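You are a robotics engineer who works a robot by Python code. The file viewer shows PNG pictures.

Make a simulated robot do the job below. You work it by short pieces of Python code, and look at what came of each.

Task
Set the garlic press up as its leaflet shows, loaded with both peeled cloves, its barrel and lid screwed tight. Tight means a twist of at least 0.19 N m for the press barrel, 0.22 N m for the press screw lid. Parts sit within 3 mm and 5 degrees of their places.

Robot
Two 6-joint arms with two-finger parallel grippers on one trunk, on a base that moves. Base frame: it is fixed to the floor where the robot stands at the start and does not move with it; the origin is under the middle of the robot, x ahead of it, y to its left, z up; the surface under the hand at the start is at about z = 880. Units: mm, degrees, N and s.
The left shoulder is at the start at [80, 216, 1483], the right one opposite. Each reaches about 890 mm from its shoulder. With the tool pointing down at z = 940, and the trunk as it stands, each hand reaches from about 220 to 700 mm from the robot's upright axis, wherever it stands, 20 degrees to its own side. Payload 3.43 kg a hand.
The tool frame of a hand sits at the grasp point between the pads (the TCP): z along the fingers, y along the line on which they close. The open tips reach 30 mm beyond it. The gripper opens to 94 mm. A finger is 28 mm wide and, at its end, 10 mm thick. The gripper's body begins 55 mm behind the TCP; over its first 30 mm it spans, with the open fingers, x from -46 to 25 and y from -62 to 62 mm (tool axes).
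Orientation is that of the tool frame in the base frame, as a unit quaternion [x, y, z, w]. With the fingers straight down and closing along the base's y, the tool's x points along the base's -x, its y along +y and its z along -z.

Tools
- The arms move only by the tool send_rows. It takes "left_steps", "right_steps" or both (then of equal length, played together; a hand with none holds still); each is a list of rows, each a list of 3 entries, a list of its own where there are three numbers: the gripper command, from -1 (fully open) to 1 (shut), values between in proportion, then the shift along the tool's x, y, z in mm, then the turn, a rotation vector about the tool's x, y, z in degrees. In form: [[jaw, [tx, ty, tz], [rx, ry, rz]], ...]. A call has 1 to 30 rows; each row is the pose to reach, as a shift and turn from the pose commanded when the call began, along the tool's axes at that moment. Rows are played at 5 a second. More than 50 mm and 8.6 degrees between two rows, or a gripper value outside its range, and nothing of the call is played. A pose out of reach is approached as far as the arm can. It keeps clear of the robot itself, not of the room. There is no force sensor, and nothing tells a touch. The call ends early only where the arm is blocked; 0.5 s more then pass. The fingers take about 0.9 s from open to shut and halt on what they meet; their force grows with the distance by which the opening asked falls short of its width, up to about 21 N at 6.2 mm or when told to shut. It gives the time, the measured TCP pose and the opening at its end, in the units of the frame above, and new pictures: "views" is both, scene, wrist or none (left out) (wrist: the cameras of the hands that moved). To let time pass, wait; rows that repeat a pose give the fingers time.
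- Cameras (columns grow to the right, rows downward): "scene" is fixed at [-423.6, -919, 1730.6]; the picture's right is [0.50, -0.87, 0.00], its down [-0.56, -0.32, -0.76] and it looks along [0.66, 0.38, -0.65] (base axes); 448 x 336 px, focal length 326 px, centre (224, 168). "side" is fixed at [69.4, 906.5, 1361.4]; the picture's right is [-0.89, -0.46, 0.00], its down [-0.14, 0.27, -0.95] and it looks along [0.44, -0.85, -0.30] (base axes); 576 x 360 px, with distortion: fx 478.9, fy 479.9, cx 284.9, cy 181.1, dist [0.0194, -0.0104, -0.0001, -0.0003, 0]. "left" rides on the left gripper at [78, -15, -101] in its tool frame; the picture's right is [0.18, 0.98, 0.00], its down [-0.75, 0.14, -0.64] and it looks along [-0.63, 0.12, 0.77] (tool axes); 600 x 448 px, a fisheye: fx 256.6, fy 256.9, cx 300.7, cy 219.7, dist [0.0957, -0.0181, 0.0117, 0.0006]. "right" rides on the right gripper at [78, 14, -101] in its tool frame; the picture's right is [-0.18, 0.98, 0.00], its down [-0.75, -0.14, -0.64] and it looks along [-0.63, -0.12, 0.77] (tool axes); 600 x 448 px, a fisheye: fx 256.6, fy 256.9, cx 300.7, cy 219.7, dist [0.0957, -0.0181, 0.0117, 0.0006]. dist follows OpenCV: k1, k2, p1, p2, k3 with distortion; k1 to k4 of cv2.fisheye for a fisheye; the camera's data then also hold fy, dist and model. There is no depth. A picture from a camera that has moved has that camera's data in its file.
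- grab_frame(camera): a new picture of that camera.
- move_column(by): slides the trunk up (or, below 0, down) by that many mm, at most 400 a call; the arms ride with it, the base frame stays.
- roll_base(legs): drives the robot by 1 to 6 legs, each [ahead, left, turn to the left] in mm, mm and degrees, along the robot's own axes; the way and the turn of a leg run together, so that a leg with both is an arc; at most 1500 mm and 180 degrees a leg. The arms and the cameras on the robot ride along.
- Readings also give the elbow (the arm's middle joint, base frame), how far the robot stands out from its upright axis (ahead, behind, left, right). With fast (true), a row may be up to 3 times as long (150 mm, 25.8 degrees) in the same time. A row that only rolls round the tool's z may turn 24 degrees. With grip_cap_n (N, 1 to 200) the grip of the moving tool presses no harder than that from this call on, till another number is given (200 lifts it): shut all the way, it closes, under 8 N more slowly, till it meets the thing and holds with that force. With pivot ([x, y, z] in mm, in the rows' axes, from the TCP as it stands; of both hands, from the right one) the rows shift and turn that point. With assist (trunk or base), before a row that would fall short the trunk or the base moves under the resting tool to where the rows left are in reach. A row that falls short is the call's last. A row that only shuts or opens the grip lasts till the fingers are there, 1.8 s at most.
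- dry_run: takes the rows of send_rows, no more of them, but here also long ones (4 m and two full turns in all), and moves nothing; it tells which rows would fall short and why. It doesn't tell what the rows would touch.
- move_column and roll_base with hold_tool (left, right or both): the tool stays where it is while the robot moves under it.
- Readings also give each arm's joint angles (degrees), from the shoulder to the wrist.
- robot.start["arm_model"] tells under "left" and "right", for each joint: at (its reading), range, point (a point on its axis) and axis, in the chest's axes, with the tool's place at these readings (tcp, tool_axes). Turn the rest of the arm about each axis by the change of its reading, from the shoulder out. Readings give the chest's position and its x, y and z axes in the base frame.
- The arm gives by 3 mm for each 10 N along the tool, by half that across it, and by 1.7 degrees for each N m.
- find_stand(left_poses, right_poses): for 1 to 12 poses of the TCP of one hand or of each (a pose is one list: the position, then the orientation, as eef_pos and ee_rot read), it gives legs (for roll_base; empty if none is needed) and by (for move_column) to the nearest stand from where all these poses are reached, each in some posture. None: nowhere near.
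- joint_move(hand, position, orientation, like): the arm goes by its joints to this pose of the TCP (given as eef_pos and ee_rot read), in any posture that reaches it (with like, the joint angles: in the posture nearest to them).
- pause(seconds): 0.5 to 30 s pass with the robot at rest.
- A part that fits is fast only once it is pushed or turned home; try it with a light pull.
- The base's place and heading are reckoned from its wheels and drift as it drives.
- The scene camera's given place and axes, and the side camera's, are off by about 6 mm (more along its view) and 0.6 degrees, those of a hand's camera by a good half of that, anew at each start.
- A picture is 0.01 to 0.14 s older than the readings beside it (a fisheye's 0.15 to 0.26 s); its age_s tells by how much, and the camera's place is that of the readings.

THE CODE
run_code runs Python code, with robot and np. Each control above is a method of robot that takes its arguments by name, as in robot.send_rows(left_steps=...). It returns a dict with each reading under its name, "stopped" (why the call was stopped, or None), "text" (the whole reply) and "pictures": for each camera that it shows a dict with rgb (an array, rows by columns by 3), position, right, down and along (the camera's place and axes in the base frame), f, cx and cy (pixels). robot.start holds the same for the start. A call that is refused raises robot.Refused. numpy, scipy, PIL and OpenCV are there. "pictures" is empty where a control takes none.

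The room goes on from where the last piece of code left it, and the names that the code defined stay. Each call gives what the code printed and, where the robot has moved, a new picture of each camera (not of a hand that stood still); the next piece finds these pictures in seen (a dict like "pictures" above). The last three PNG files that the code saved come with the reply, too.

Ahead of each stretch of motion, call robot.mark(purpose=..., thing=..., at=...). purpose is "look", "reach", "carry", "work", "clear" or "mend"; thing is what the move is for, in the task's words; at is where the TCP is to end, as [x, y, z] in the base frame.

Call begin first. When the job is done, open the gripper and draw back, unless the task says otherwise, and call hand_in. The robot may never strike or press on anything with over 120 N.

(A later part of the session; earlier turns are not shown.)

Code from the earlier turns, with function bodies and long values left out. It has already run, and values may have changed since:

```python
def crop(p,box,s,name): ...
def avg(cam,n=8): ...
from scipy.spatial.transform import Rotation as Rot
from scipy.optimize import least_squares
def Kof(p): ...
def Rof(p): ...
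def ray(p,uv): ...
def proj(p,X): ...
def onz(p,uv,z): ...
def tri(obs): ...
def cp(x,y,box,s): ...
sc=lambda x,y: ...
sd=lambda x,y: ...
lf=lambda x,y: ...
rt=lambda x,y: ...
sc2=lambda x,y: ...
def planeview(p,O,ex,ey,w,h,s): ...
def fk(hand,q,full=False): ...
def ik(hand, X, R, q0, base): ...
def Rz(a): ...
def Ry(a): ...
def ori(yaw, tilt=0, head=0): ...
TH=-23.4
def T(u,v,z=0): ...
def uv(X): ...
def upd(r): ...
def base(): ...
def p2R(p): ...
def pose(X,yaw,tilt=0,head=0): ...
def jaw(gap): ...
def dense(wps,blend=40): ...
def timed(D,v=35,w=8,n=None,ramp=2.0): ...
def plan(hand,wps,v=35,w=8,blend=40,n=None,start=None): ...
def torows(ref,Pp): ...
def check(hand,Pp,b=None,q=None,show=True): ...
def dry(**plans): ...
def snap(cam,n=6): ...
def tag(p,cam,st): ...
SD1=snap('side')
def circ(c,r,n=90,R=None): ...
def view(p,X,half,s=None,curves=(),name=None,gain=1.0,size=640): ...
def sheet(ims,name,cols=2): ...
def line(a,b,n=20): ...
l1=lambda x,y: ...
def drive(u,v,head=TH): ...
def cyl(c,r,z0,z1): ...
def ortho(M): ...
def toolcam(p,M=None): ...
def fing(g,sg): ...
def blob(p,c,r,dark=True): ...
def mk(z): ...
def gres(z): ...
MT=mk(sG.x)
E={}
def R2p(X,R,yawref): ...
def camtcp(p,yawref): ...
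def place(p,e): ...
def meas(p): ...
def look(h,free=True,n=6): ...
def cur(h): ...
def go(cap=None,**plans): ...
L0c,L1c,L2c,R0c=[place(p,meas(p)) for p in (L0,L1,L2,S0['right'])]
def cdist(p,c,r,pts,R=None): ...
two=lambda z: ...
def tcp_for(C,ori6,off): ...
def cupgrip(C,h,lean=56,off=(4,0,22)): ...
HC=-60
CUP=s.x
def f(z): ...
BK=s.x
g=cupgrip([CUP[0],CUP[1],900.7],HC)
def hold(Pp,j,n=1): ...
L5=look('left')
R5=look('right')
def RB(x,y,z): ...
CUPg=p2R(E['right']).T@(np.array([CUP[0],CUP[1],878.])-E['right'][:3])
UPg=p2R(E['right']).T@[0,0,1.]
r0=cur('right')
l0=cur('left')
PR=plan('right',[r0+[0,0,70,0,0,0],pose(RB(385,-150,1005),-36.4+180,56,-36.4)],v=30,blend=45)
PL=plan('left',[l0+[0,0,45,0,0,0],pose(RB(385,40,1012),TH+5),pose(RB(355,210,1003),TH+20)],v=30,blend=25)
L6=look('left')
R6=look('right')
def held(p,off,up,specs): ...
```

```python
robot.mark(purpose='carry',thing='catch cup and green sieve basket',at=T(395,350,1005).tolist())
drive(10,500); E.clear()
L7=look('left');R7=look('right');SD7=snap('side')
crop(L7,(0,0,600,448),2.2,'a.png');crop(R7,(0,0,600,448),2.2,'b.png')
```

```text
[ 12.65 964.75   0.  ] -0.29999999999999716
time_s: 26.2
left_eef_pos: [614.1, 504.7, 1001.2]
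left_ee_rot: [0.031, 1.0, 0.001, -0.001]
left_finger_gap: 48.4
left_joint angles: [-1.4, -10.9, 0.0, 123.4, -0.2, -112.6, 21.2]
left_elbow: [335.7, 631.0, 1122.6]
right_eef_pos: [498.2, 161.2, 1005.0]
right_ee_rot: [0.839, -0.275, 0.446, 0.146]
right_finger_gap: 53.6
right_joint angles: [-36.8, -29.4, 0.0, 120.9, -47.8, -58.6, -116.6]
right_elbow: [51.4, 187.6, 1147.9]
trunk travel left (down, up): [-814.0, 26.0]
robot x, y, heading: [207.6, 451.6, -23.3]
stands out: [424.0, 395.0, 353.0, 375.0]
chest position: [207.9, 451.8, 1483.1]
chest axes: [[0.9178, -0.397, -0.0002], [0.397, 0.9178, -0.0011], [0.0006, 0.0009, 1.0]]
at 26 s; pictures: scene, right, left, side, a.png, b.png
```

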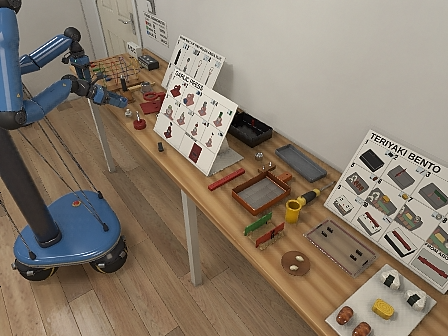

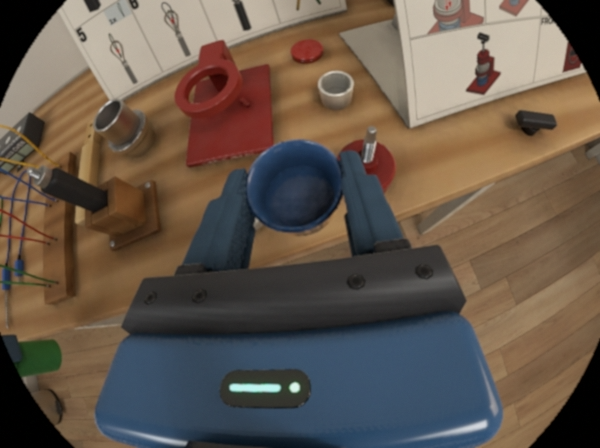

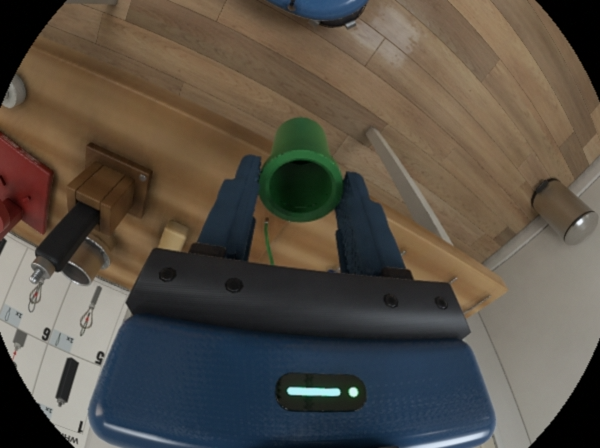

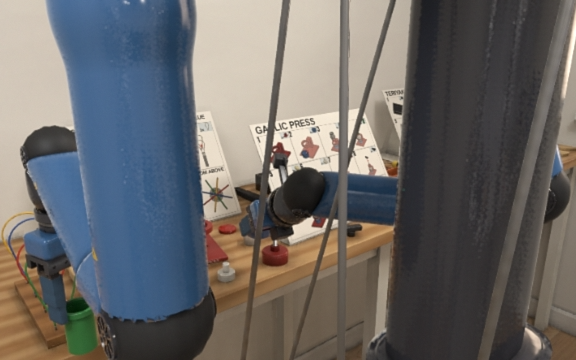

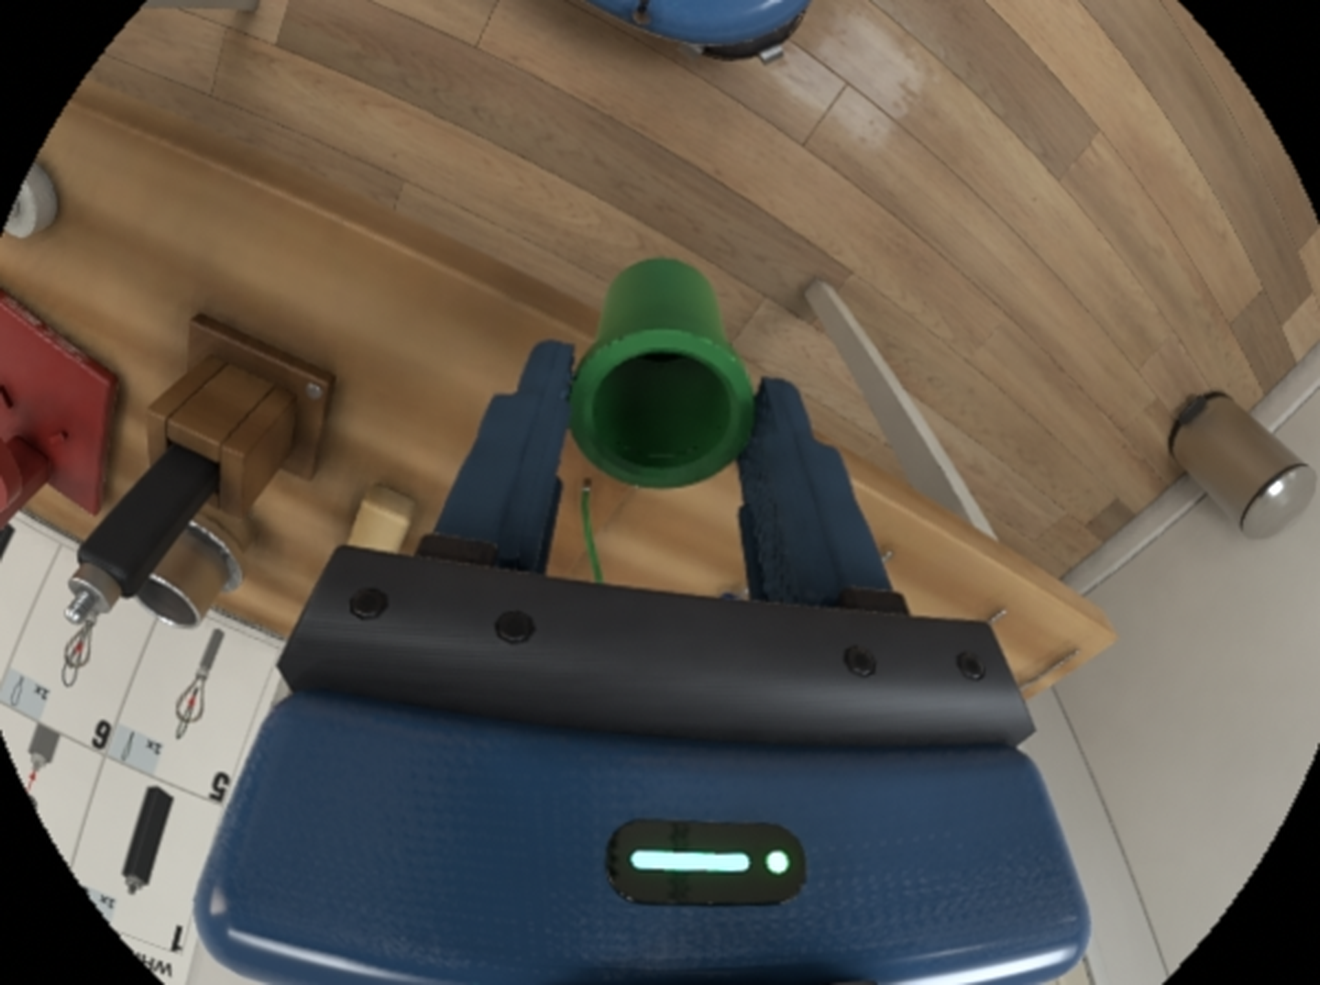

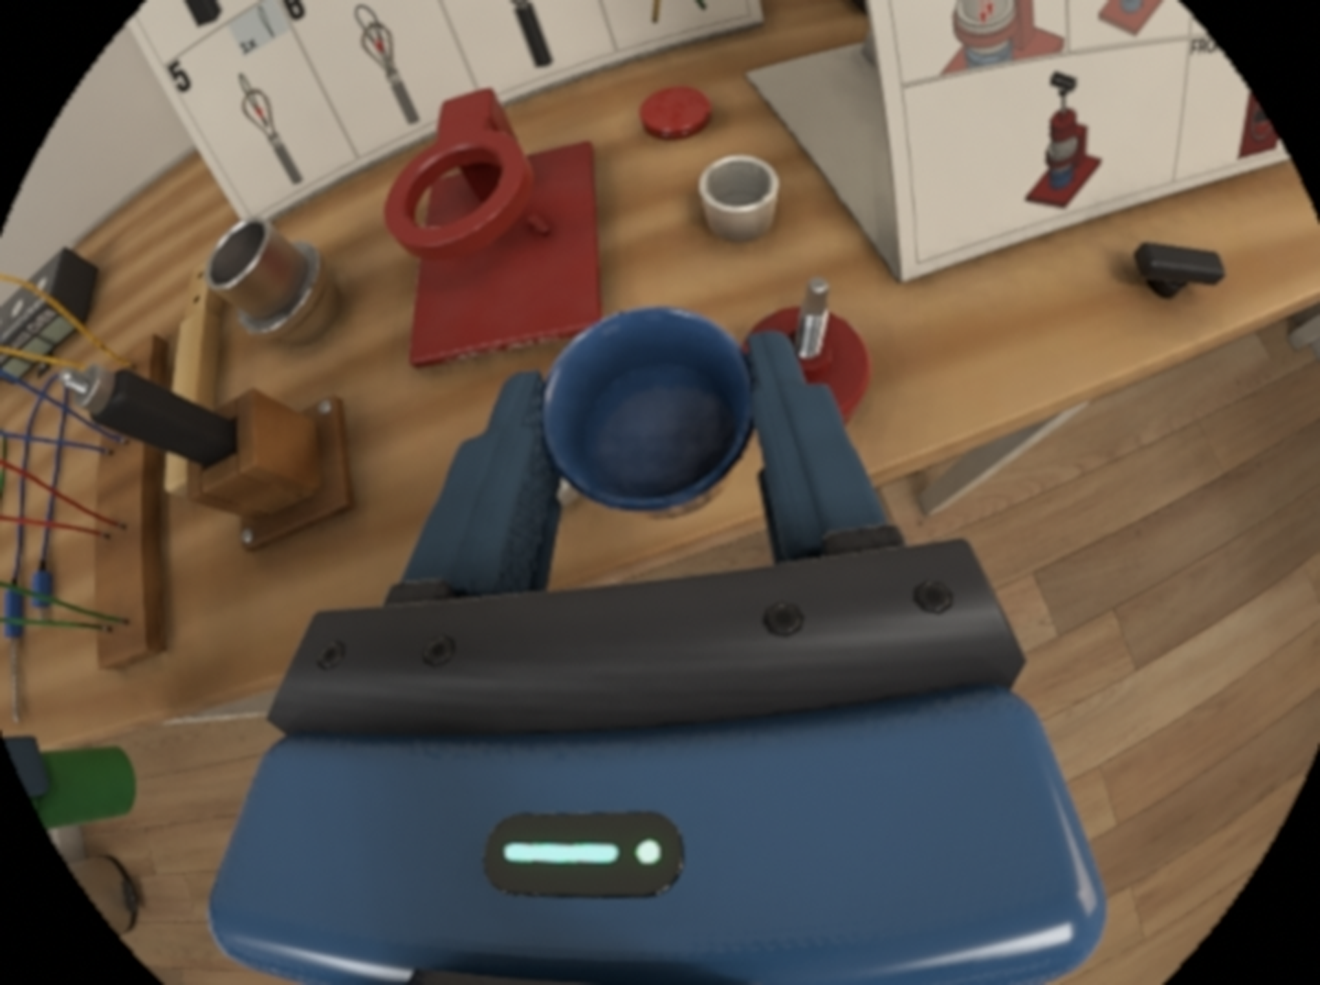

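```python
print('FL',tri([(L7,l1(118,378)),(R7,l1(411,362))]))
print('whisk',tri([(L7,l1(75,613)),(R7,l1(66,377))]))
print('screw',tri([(L7,l1(313,390)),(R7,l1(247,537))]), tri([(L0c,lf(996,430)),(L1c,l1(848,358))]))
print('FR',onz(R7,l1(601,325),884),'FL',onz(R7,l1(411,362),884),'BR',onz(R7,l1(591,142),884),'BL',onz(L7,l1(98,514),884),'BL0',onz(L0c,lf(484,669),884))
def standcv(c,h,zt=952,zp=884):
    Q=Rz(h); o=np.array([c[0],c[1],0.])
    pl=[o+Q@np.array(a) for a in [(-51,-53,zp),(-51,53,zp),(87,53,zp),(87,-53,zp),(-51,-53,zp)]]
    return [circ([c[0],c[1],zt],36.3),circ([c[0],c[1],zt],24.7),np.vstack([line(a,b,30) for a,b in zip(pl[:-1],pl[1:])]),circ([c[0],c[1],zp],25)]
cv=standcv([689,132],-36.4)
sheet([view(R7,[228,105],70,curves=cv,gain=1.4),view(L7,[30,190],60,curves=cv,gain=1.4),view(L0c,[95,100],60,curves=cv,gain=1.4),view(R7,[228,105],70,gain=1.4)],'a.png')
```

```text
FL (array([681.35, 206.88, 879.92]), array([2.01, 2.01]))
whisk (array([ 687.81,  303.67, 1019.79]), array([0.28, 0.28]))
screw (array([675.14, 345.64, 886.27]), array([0.07, 0.07])) (array([676.18, 342.08, 886.41]), array([0.72, 0.72]))
FR [614.11 119.55 884.  ] FL [680.26 206.18 884.  ] BR [724.83  37.38 884.  ] BL [790.46 126.41 884.  ] BL0 [790.13 121.34 884.  ]
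at 26 s; pictures: a.png
```

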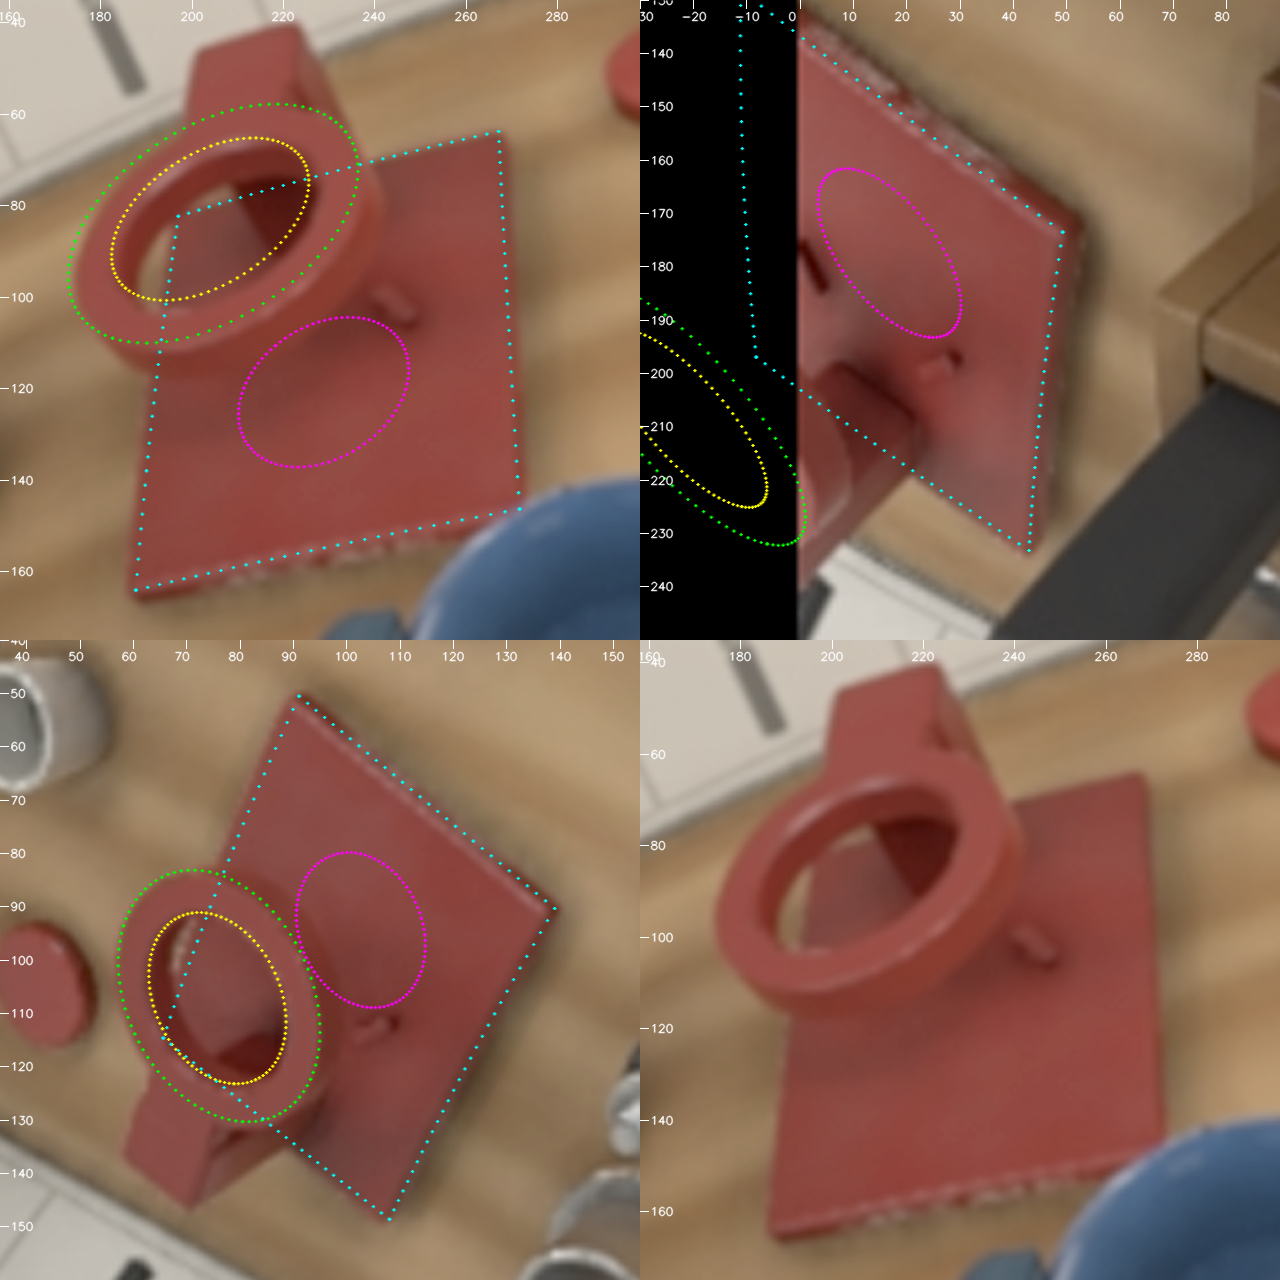

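```python
HS=-36.4; RC=np.array([688.3,133.5]); AX=Rz(HS)[:,0]
def cupat(d,dz,c=None,zp=884): 
    c=RC if c is None else c
    return tcp_for(np.r_[c,zp+dz]+AX*d,pose([0,0,0],HS+180,56,HS)[3:],CUPg)
print(CUPg)
tg=cupat(-78,22)
PR=plan('right',[cupat(-120,62),tg],v=26,blend=50); check('right',PR)
robot.mark(purpose='carry',thing='catch cup',at=cupat(0,0)[:3].tolist())
go(right=PR)
R8=look('right')
cv=standcv(RC,HS,950)
sheet([view(R8,[290,110],105,curves=cv,gain=1.4),view(R8,[290,110],105,gain=1.4)],'a.png')
```

```text
[-14.91   0.28  34.97]
right 8 rows; ik err 0.0 least margin (np.float64(27.0), 0, array([ -37.66,  -28.78,    0.  ,  119.99,  -48.31,  -59.04, -115.74])) end [ -37.76  -10.06    0.     94.53  -51.75  -54.85 -109.45]
right at [607.8  191.3  937.9  143.58 -33.16 -45.08] err [-1.26 -0.97 -0.01 -0.02  0.07 -0.01] gap 53.6 t 28.2 chest z 1482.5 q [-37.7, -9.9, 0.0, 94.4, -51.6, -54.8, -109.6]
right read-cmd [-1.26 -0.97 -0.01 -0.02  0.07 -0.01] cam-cmd [-0.62 -1.14 -1.08  0.14  0.13 -0.18]
at 28 s; pictures: scene, right, side, a.png
```

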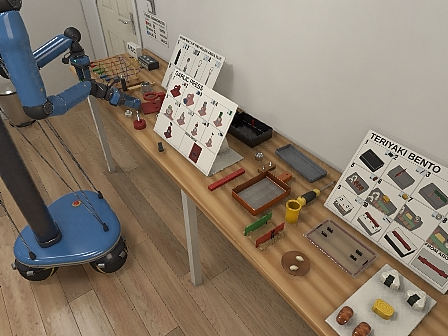

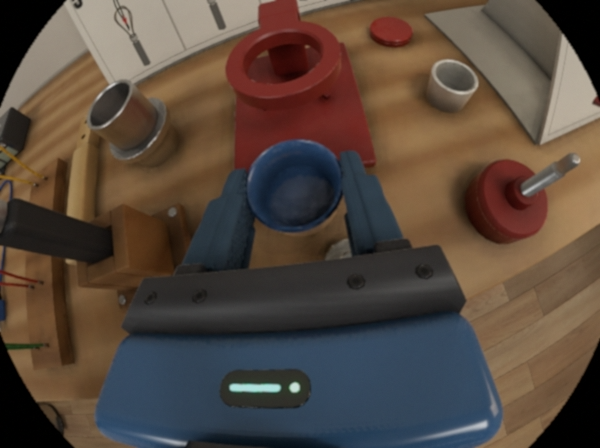

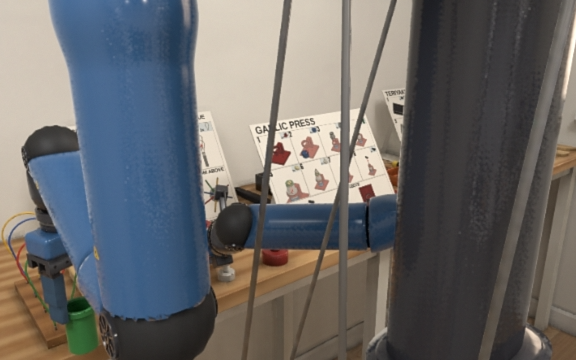

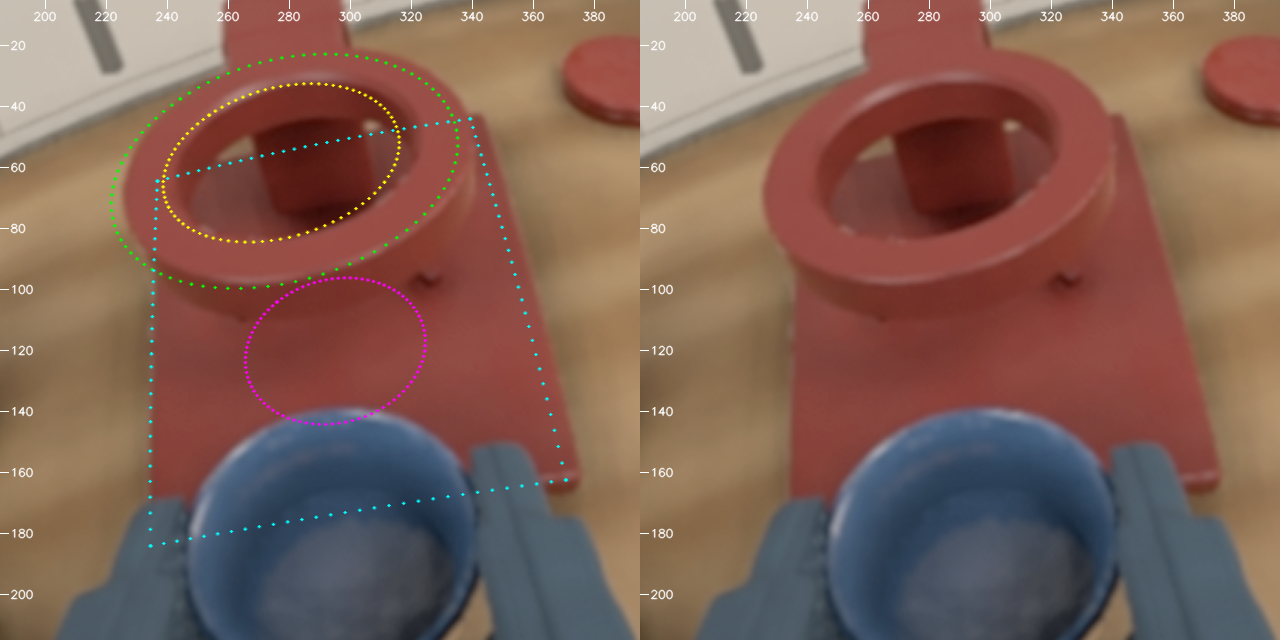

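```python
from scipy.ndimage import map_coordinates, gaussian_filter
def edges(p,C,rad=3.0,mask=None,thr=2.0):
    q=proj(p,C); t=np.gradient(q,axis=0); t/=np.linalg.norm(t,axis=1)[:,None]+1e-9; n=np.c_[-t[:,1],t[:,0]]
    if 'sm' not in p: p['sm']=[gaussian_filter(255*(p['rgb'][...,k]/255.)**.7,.5) for k in range(3)]
    s=np.arange(-rad-.5,rad+.51,.1); xy=q[:,None]+n[:,None]*s[None,:,None]
    pr=np.stack([map_coordinates(p['sm'][k],[xy[...,1],xy[...,0]],order=3,mode='nearest') for k in range(3)],-1)
    g=np.linalg.norm(pr[:,10:]-pr[:,:-10],axis=2); ss=s[5:-5]; i=np.argmax(g*np.exp(-.5*(ss/(rad*1.2))**2),1)
    for _ in range(8):
        a=np.arange(len(i)); up=g[a,np.minimum(i+1,len(ss)-1)]>g[a,i]; dn=g[a,np.maximum(i-1,0)]>g[a,i]; i=np.clip(i+up.astype(int)-(dn&~up).astype(int),0,len(ss)-1)
    ok=(i>0)&(i<len(ss)-1)&(g[np.arange(len(i)),i]>thr)&(q[:,0]>2)&(q[:,1]>2)&(q[:,0]<p['rgb'].shape[1]-3)&(q[:,1]<p['rgb'].shape[0]-3)
    if mask is not None: ok&=mask(q)
    return q+n*ss[i][:,None],n,ok
def efit(items,z0,prior=None,rads=(3,2,1.5,1.2),fs=.4):
    # items: (picture, fn(z)->points, mask)
    z=np.array(z0,float)
    for rad in rads:
        M=[edges(p,fn(z),rad,m) for p,fn,m in items]
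        def f(z):
            r=[(((proj(p,fn(z))-e)*n).sum(1))[ok] for (p,fn,m),(e,n,ok) in zip(items,M)]
            return np.concatenate(r+([np.atleast_1d(prior(z))] if prior else []))
        s=least_squares(f,z,loss='soft_l1',f_scale=fs,x_scale=1.); z=s.x
    print('fit',z,'n',len(s.fun),'med',round(float(np.median(np.abs(s.fun))),2))
    return z
def arc(c,r,a0=0,a1=360,n=None):
    a=np.radians(np.linspace(a0,a1,n or max(8,int(abs(a1-a0)/5)))); return np.c_[r*np.cos(a),r*np.sin(a),0*a]+np.array(c,float)
def SP(z,a,b,h): return np.array([z[0],z[1],0])+Rz(z[2])@np.array([a,b,h])
# z: x,y,head,ztop,ro,ri,zplate,halfw,back,front
def sitems(p,back=True):
    return [(p,lambda z:arc([z[0],z[1],z[3]],z[5],z[2]-110,z[2]+110),None),(p,lambda z:arc([z[0],z[1],z[3]],z[4],z[2]+35,z[2]+95),None),(p,lambda z:arc([z[0],z[1],z[3]],z[4],z[2]-70,z[2]-35),None)]
it=sitems(R8)+sitems(R7)
it+=[(R8,lambda z:line(SP(z,-45,-z[7],z[6]),SP(z,z[8]-5,-z[7],z[6]),25),None),(R8,lambda z:line(SP(z,-35,z[7],z[6]),SP(z,15,z[7],z[6]),15),None),
     (R7,lambda z:line(SP(z,-40,-z[7],z[6]),SP(z,z[8]-5,-z[7],z[6]),25),None),(R7,lambda z:line(SP(z,-45,z[7],z[6]),SP(z,10,z[7],z[6]),15),None),
     (R7,lambda z:line(SP(z,z[8],-50,z[6]),SP(z,z[8],-20,z[6]),12),None),(R7,lambda z:line(SP(z,z[9],-40,z[6]-6),SP(z,z[9],50,z[6]-6),20),None),(R8,lambda z:line(SP(z,z[9],-51,z[6]-6),SP(z,z[9],-45,z[6]-6),6),None)]
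zs=efit(it,[687.5,130.8,-36.4,949.5,36.3,24.7,884,53,87,-51],prior=lambda z:[(z[6]-884)/1.])
cv=standcv(zs[:2],zs[2],zs[3],zs[6])
R8t=toolcam(R8,MT)
Q=Rot.align_vectors([UPg],[[0,0,1.]])[0].as_matrix()
def cupin(z,a0=0,a1=360): return arc([0,0,0],z[3],a0,a1)@Q.T+z[:3]
zc=efit([(R8t,lambda z:cupin(z,-55,55),None),(R8t,lambda z:cupin(z,110,150),None),(R8t,lambda z:cupin(z,-150,-110),None)],[*(CUPg+UPg*23),27.3],prior=lambda z:[(z[3]-27.2)*8,(z[:3]-CUPg)@UPg-23])
sheet([view(R8,[290,110],105,curves=cv,gain=1.4),view(R7,[228,105],70,curves=cv,gain=1.4),view(R8t,[297,190],70,curves=[cupin(zc)],gain=1.4)],'a.png')
print(zc[:3]-UPg*23,CUPg)
print('ribs',[Rz(-zs[2])@(onz(p,a,886)-[zs[0],zs[1],0]) for p,a in [(R7,(241,98)),(R7,(248,105)),(R8,(326,97)),(L7,(1,176)),(L7,(5,184))]])
```

```text
fit [686.04 131.82 -36.65 950.67  36.98  24.57 886.8   54.1   86.1  -48.44] n 238 med 0.28
fit [ 6.55  0.01 17.52 27.23] n 36 med 0.12
[-12.52  -0.01  30.38] [-14.91   0.28  34.97]
ribs [array([ 32.36, -15.19, 886.  ]), array([ 17.64, -24.66, 886.  ]), array([ 16.93, -26.31, 886.  ]), array([ 19.08, -25.68, 886.  ]), array([ 29.83, -18.01, 886.  ])]
at 28 s; pictures: a.png
```

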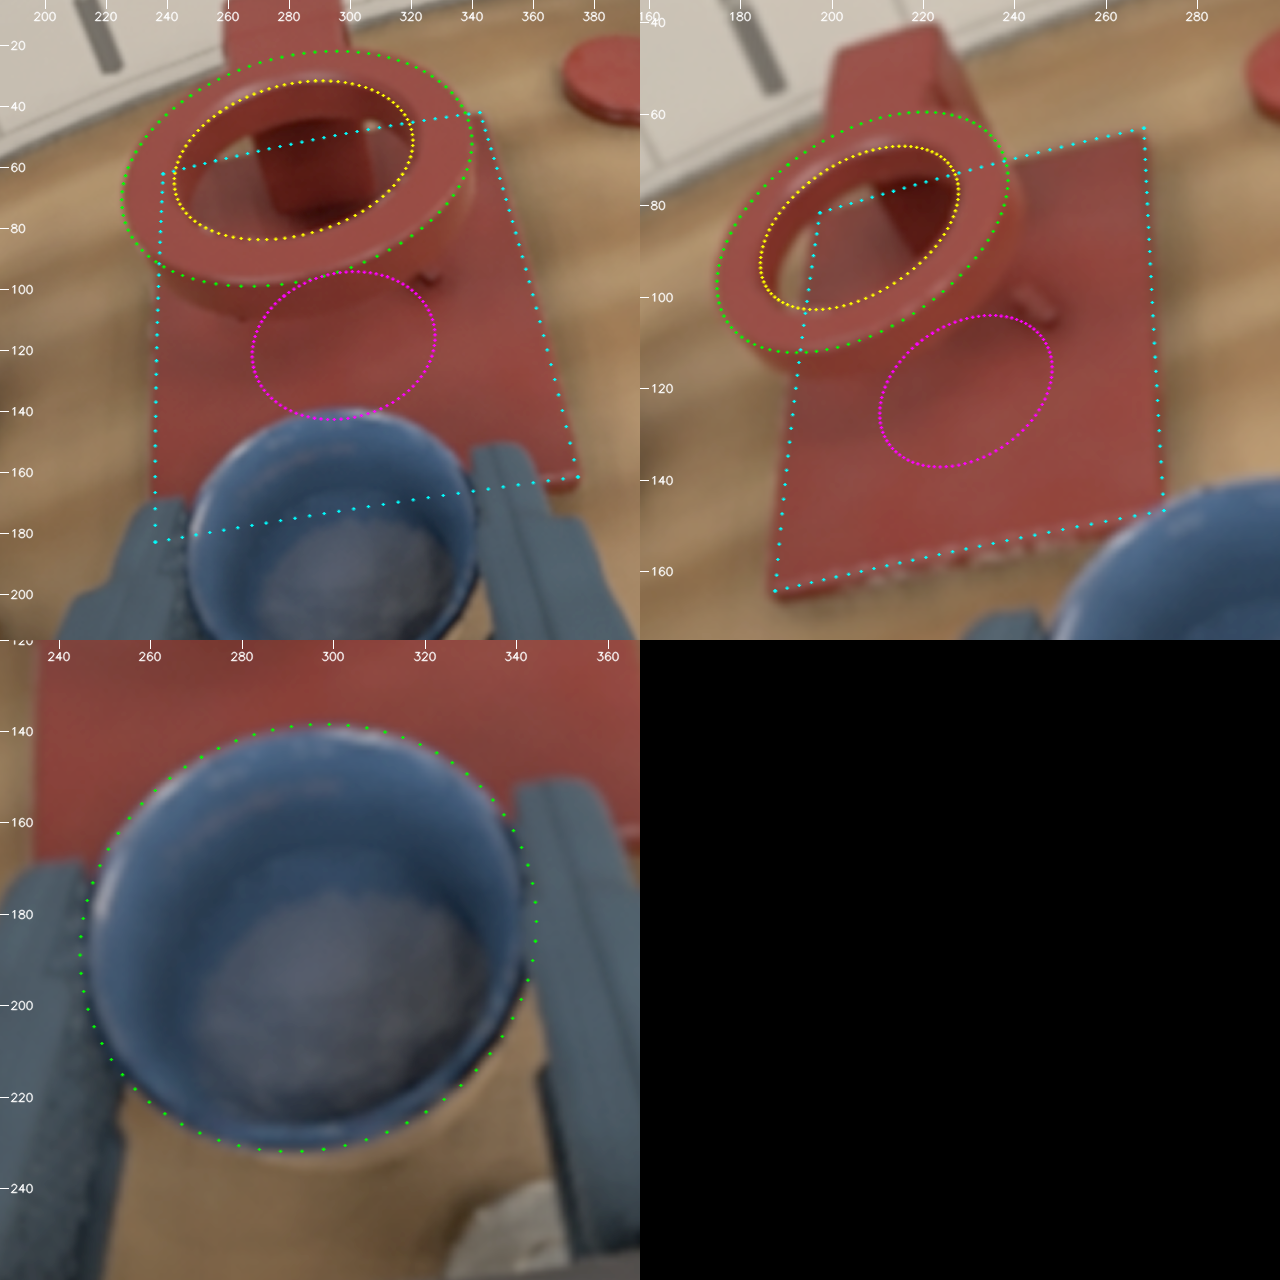

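```python
RC=np.array([686.8,131.3]); HS=-36.6; AX=Rz(HS)[:,0]; CUPg=CUPg+np.array([-.55,-.5,-.85])
PR=plan('right',[cupat(-18,7)],v=16); check('right',PR)
go(right=PR)
R9=look('right')
cv=standcv(zs[:2],zs[2],zs[3],884)
sheet([view(R9,[290,135],115,curves=cv,gain=1.4),view(R9,[290,135],115,gain=1.4)],'a.png')
```

```text
right 6 rows; ik err 0.0 least margin (np.float64(53.2), 0, array([ -36.92,   -9.37,    0.  ,   93.78,  -51.49,  -54.12, -110.02])) end [ -29.09   -2.73    0.     84.62  -50.05  -46.7  -113.71]
right at [656.5  153.5  923.2  143.17 -33.54 -44.88] err [ 0.05 -0.06  0.31 -0.23 -0.15  0.08] gap 53.6 t 29.9 chest z 1482.5 q [-29.2, -2.7, 0.0, 84.8, -50.1, -47.1, -113.6]
right read-cmd [ 0.05 -0.06  0.31 -0.23 -0.15  0.08] cam-cmd [ 0.52 -0.67  0.27 -0.25 -0.09  0.12]
at 30 s; pictures: scene, right, side, a.png
```

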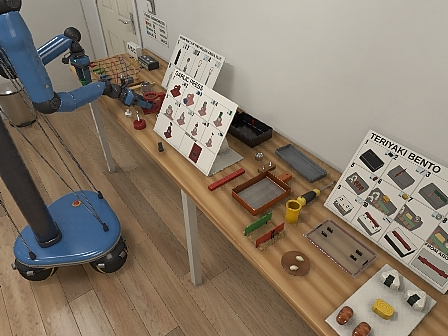

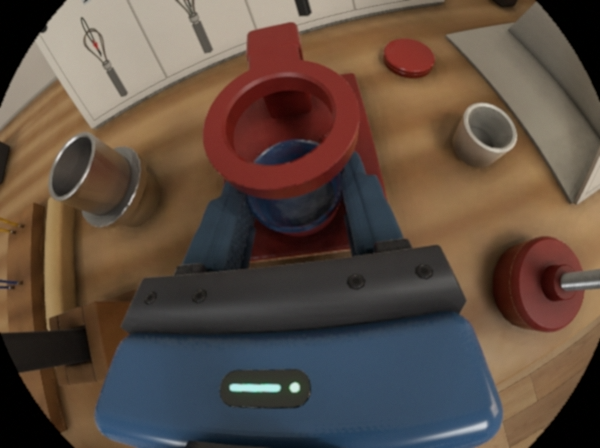

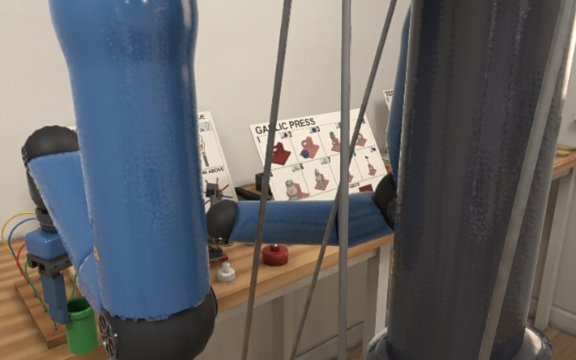

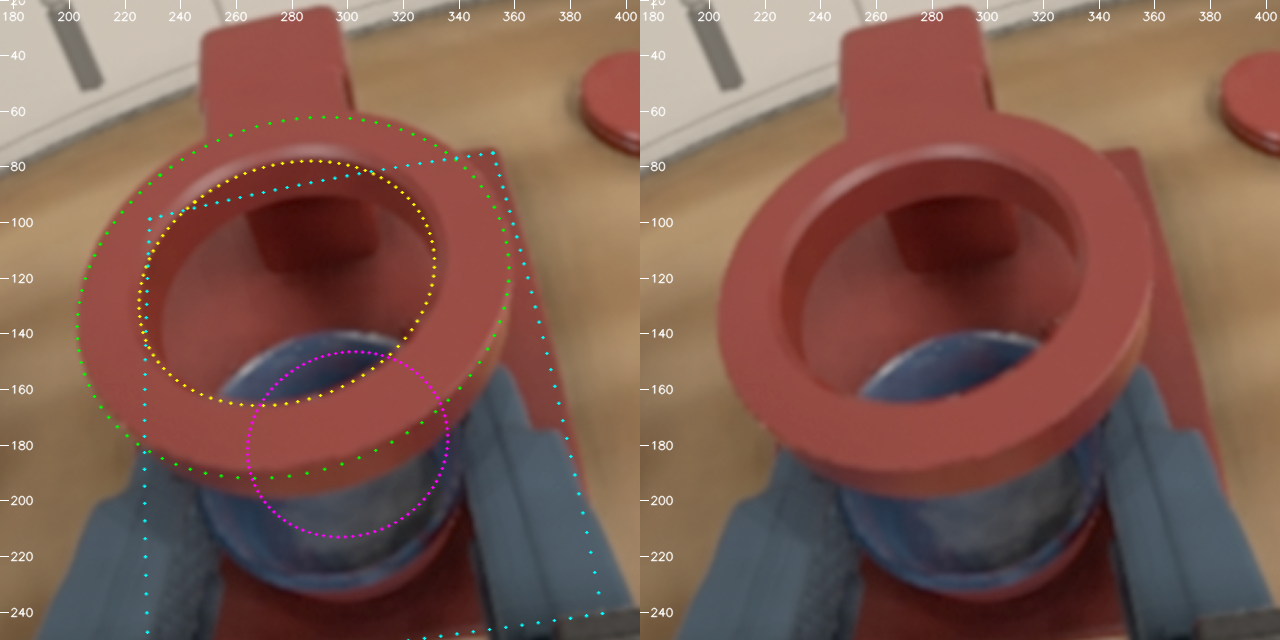

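```python
def sit(p): return [(p,lambda z:arc([z[0],z[1],z[3]],z[4],z[2]+35,z[2]+110),None),(p,lambda z:arc([z[0],z[1],z[3]],z[4],z[2]-70,z[2]-30),None),(p,lambda z:arc([z[0],z[1],z[3]],z[4],z[2]+150,z[2]+215),None),
   (p,lambda z:arc([z[0],z[1],z[3]-z[10]],z[5],z[2]-30,z[2]+60),None),(p,lambda z:arc([z[0],z[1],z[3]-1],z[5],z[2]-30,z[2]+60),None),(p,lambda z:arc([z[0],z[1],z[3]-z[10]],z[4],z[2]+160,z[2]+230),None)]
it2=sit(R9)+sit(R8)+sit(R7)+it[6:]+[(R9,lambda z:line(SP(z,0,-z[7],z[6]),SP(z,z[8]-5,-z[7],z[6]),25),None),(R9,lambda z:line(SP(z,z[8],-50,z[6]),SP(z,z[8],-42,z[6]),8),None),(R9,lambda z:line(SP(z,z[9],-30,z[6]),SP(z,z[9],20,z[6]),15),None)]
zs=efit(it2,[686.5,131,-36.6,950,36.6,24.5,884,53,87,-51,10],prior=lambda z:[(z[6]-884)/1.],rads=(2,1.5,1.2))
cv=standcv(zs[:2],zs[2],zs[3],zs[6])
sheet([view(R9,[290,160],135,curves=[fn(zs) for p,fn,m in it2 if p is R9],gain=1.4),view(R8,[290,110],105,curves=[fn(zs) for p,fn,m in it2 if p is R8],gain=1.4)],'a.png')
```

```text
Traceback (most recent call last):
  File "code27", line 5, in <module>
    zs=efit(it2,[686.5,131,-36.6,950,36.6,24.5,884,53,87,-51,10],prior=lambda z:[(z[6]-884)/1.],rads=(2,1.5,1.2))
  File "code25", line 22, in efit
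    s=least_squares(f,z,loss='soft_l1',f_scale=fs,x_scale=1.); z=s.x
  File "code25", line 20, in f
    r=[(((proj(p,fn(z))-e)*n).sum(1))[ok] for (p,fn,m),(e,n,ok) in zip(items,M)]
          ~~~~~~~~~~~~~^~
ValueError: operands could not be broadcast together with shapes (12,2) (13,2)
at 30 s; pictures: none, as the robot has not moved
```

```python
def arc(c,r,a0=0,a1=360,n=None):
    a=np.radians(np.linspace(a0,a1,n or max(8,int(abs(a1-a0)/5+.01)))); return np.c_[r*np.cos(a),r*np.sin(a),0*a]+np.array(c,float)
zs=efit(it2,[686.5,131,-36.6,950,36.6,24.5,884,53,87,-51,10],prior=lambda z:[(z[6]-884)/1.],rads=(2,1.5,1.2))
sheet([view(R9,[290,160],135,curves=[fn(zs) for p,fn,m in it2 if p is R9],gain=1.4),view(R8,[290,110],105,curves=[fn(zs) for p,fn,m in it2 if p is R8],gain=1.4)],'a.png')
```

```text
fit [687.61 130.7  -36.54 949.91  36.97  25.34 886.81  54.13  84.61 -54.27  10.9 ] n 405 med 0.26
at 30 s; pictures: a.png
```

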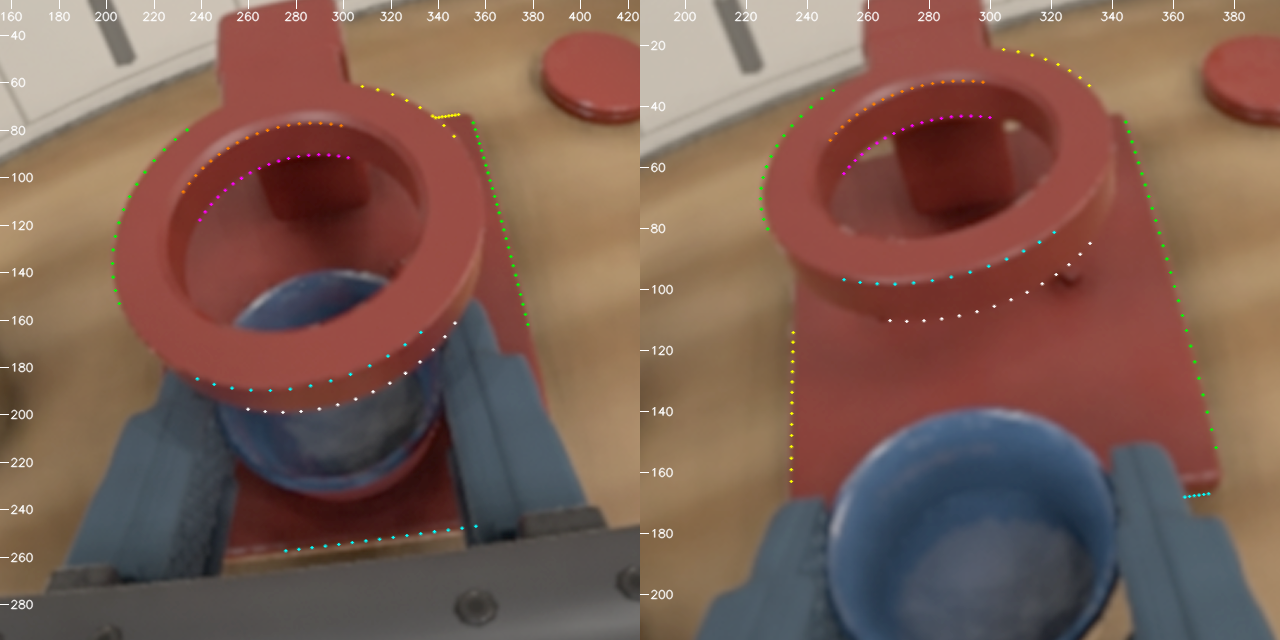

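```python
RC=zs[:2].copy(); HS=zs[2]; AX=Rz(HS)[:,0]
PR=plan('right',[cupat(-7,1.8),cupat(0.3,0.3)],v=8,blend=5)
go(right=PR)
R10=look('right',free=False)
cv=[circ([*RC,949.9],37),circ([*RC,939],25.3),circ([*RC,907.5],27.2)]
sheet([view(R10,[290,165],115,curves=cv,gain=1.4),view(R10,[290,165],115,gain=1.4)],'a.png')
```

```text
right at [670.3  143.4  922.3  143.17 -33.78 -45.51] err [-1.63  1.36  6.11 -0.29 -0.44 -0.52] gap 53.6 t 31.1 chest z 1482.6 q [-27.4, -0.4, 0.0, 81.5, -50.6, -44.7, -113.6]
right read-cmd [-1.63  1.36  6.11 -0.29 -0.44 -0.52] cam-cmd [-1.45  2.03  4.88 -0.32 -0.4  -0.48]
at 31 s; pictures: scene, right, side, a.png
```

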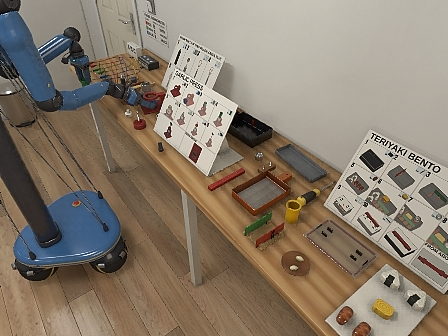

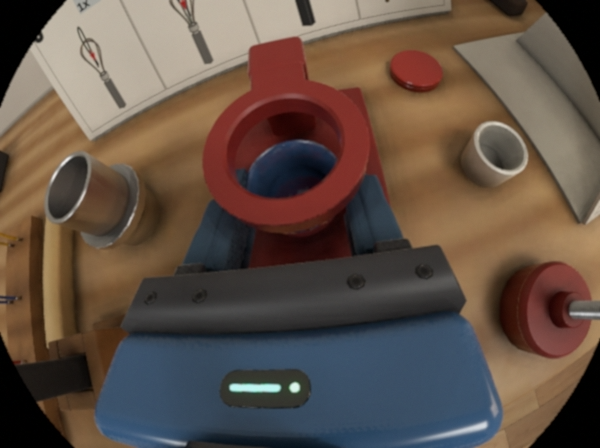

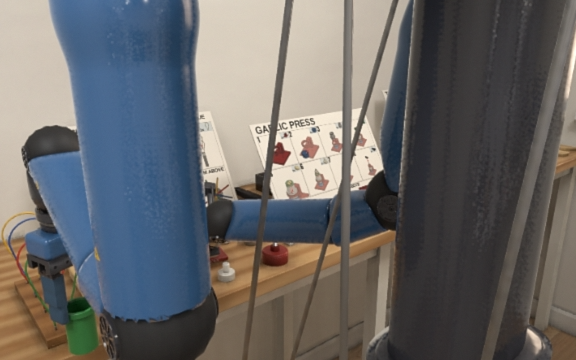

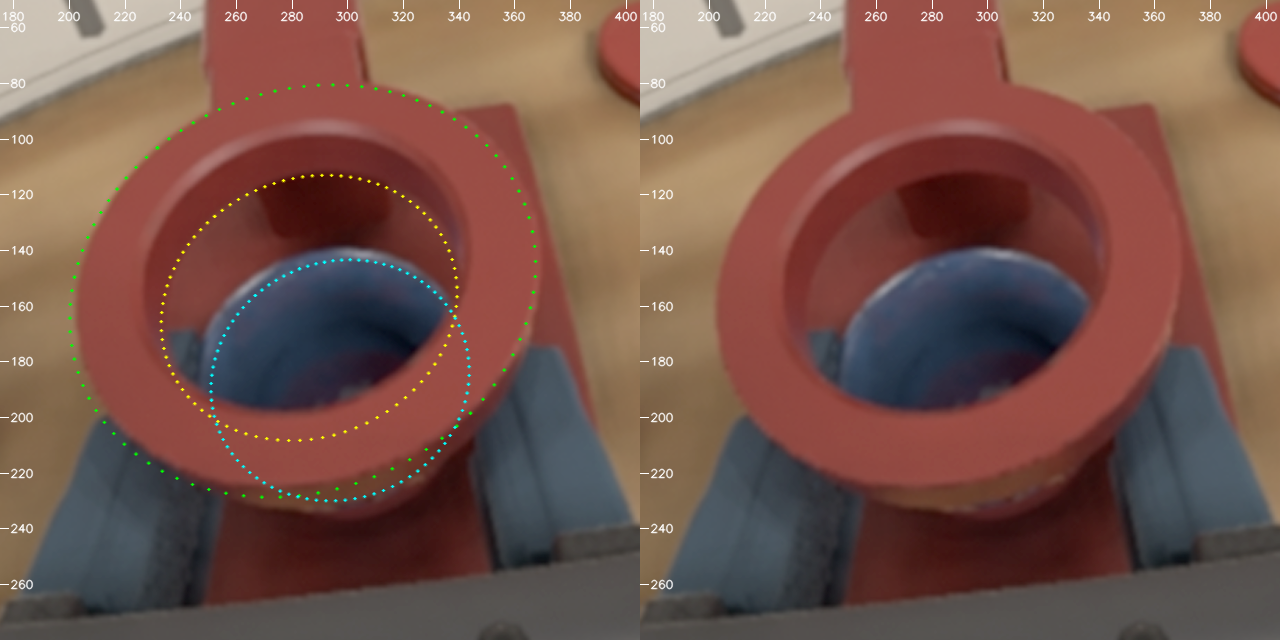

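```python
sheet([view(R7,(268,63),12,size=320,gain=1.4),view(R8,(343,43),12,size=320,gain=1.4),view(R9,(355,74),12,size=320,gain=1.4),view(R10,(360,88),12,size=320,gain=1.4),
       view(R7,(188,163),12,size=320,gain=1.4),view(R8,(374,162),12,size=320,gain=1.4),view(L7,(52,173),12,size=320,gain=1.4),view(L1c,(283,153),12,size=320,gain=1.4),
       view(R7,(245,102),12,size=320,gain=1.4),view(R8,(324,95),12,size=320,gain=1.4),view(R9,(324,137),12,size=320,gain=1.4),view(L1c,(238,172),12,size=320,gain=1.4),
       view(SD1,(181,267),10,size=320,gain=1.4),view(SD1,(205,245),10,size=320,gain=1.4),view(L0c,(106,112),12,size=320,gain=1.4),view(L7,(27,198),12,size=320,gain=1.4)],'a.png',4)
L10=look('left'); SD10=snap('side'); SC10=snap('scene')
sheet([view(L10,(40,160),70,gain=1.4),view(SD10,(220,250),45,gain=1.3),view(SC10,(143,103),30,gain=1.3)],'b.png')
```

```text
left read-cmd [-2.57 -0.68  0.26 -0.01  0.11 -0.15] cam-cmd [-2.23 -0.17  0.37 -0.05  0.01 -0.13]
at 31 s; pictures: a.png, b.png
```

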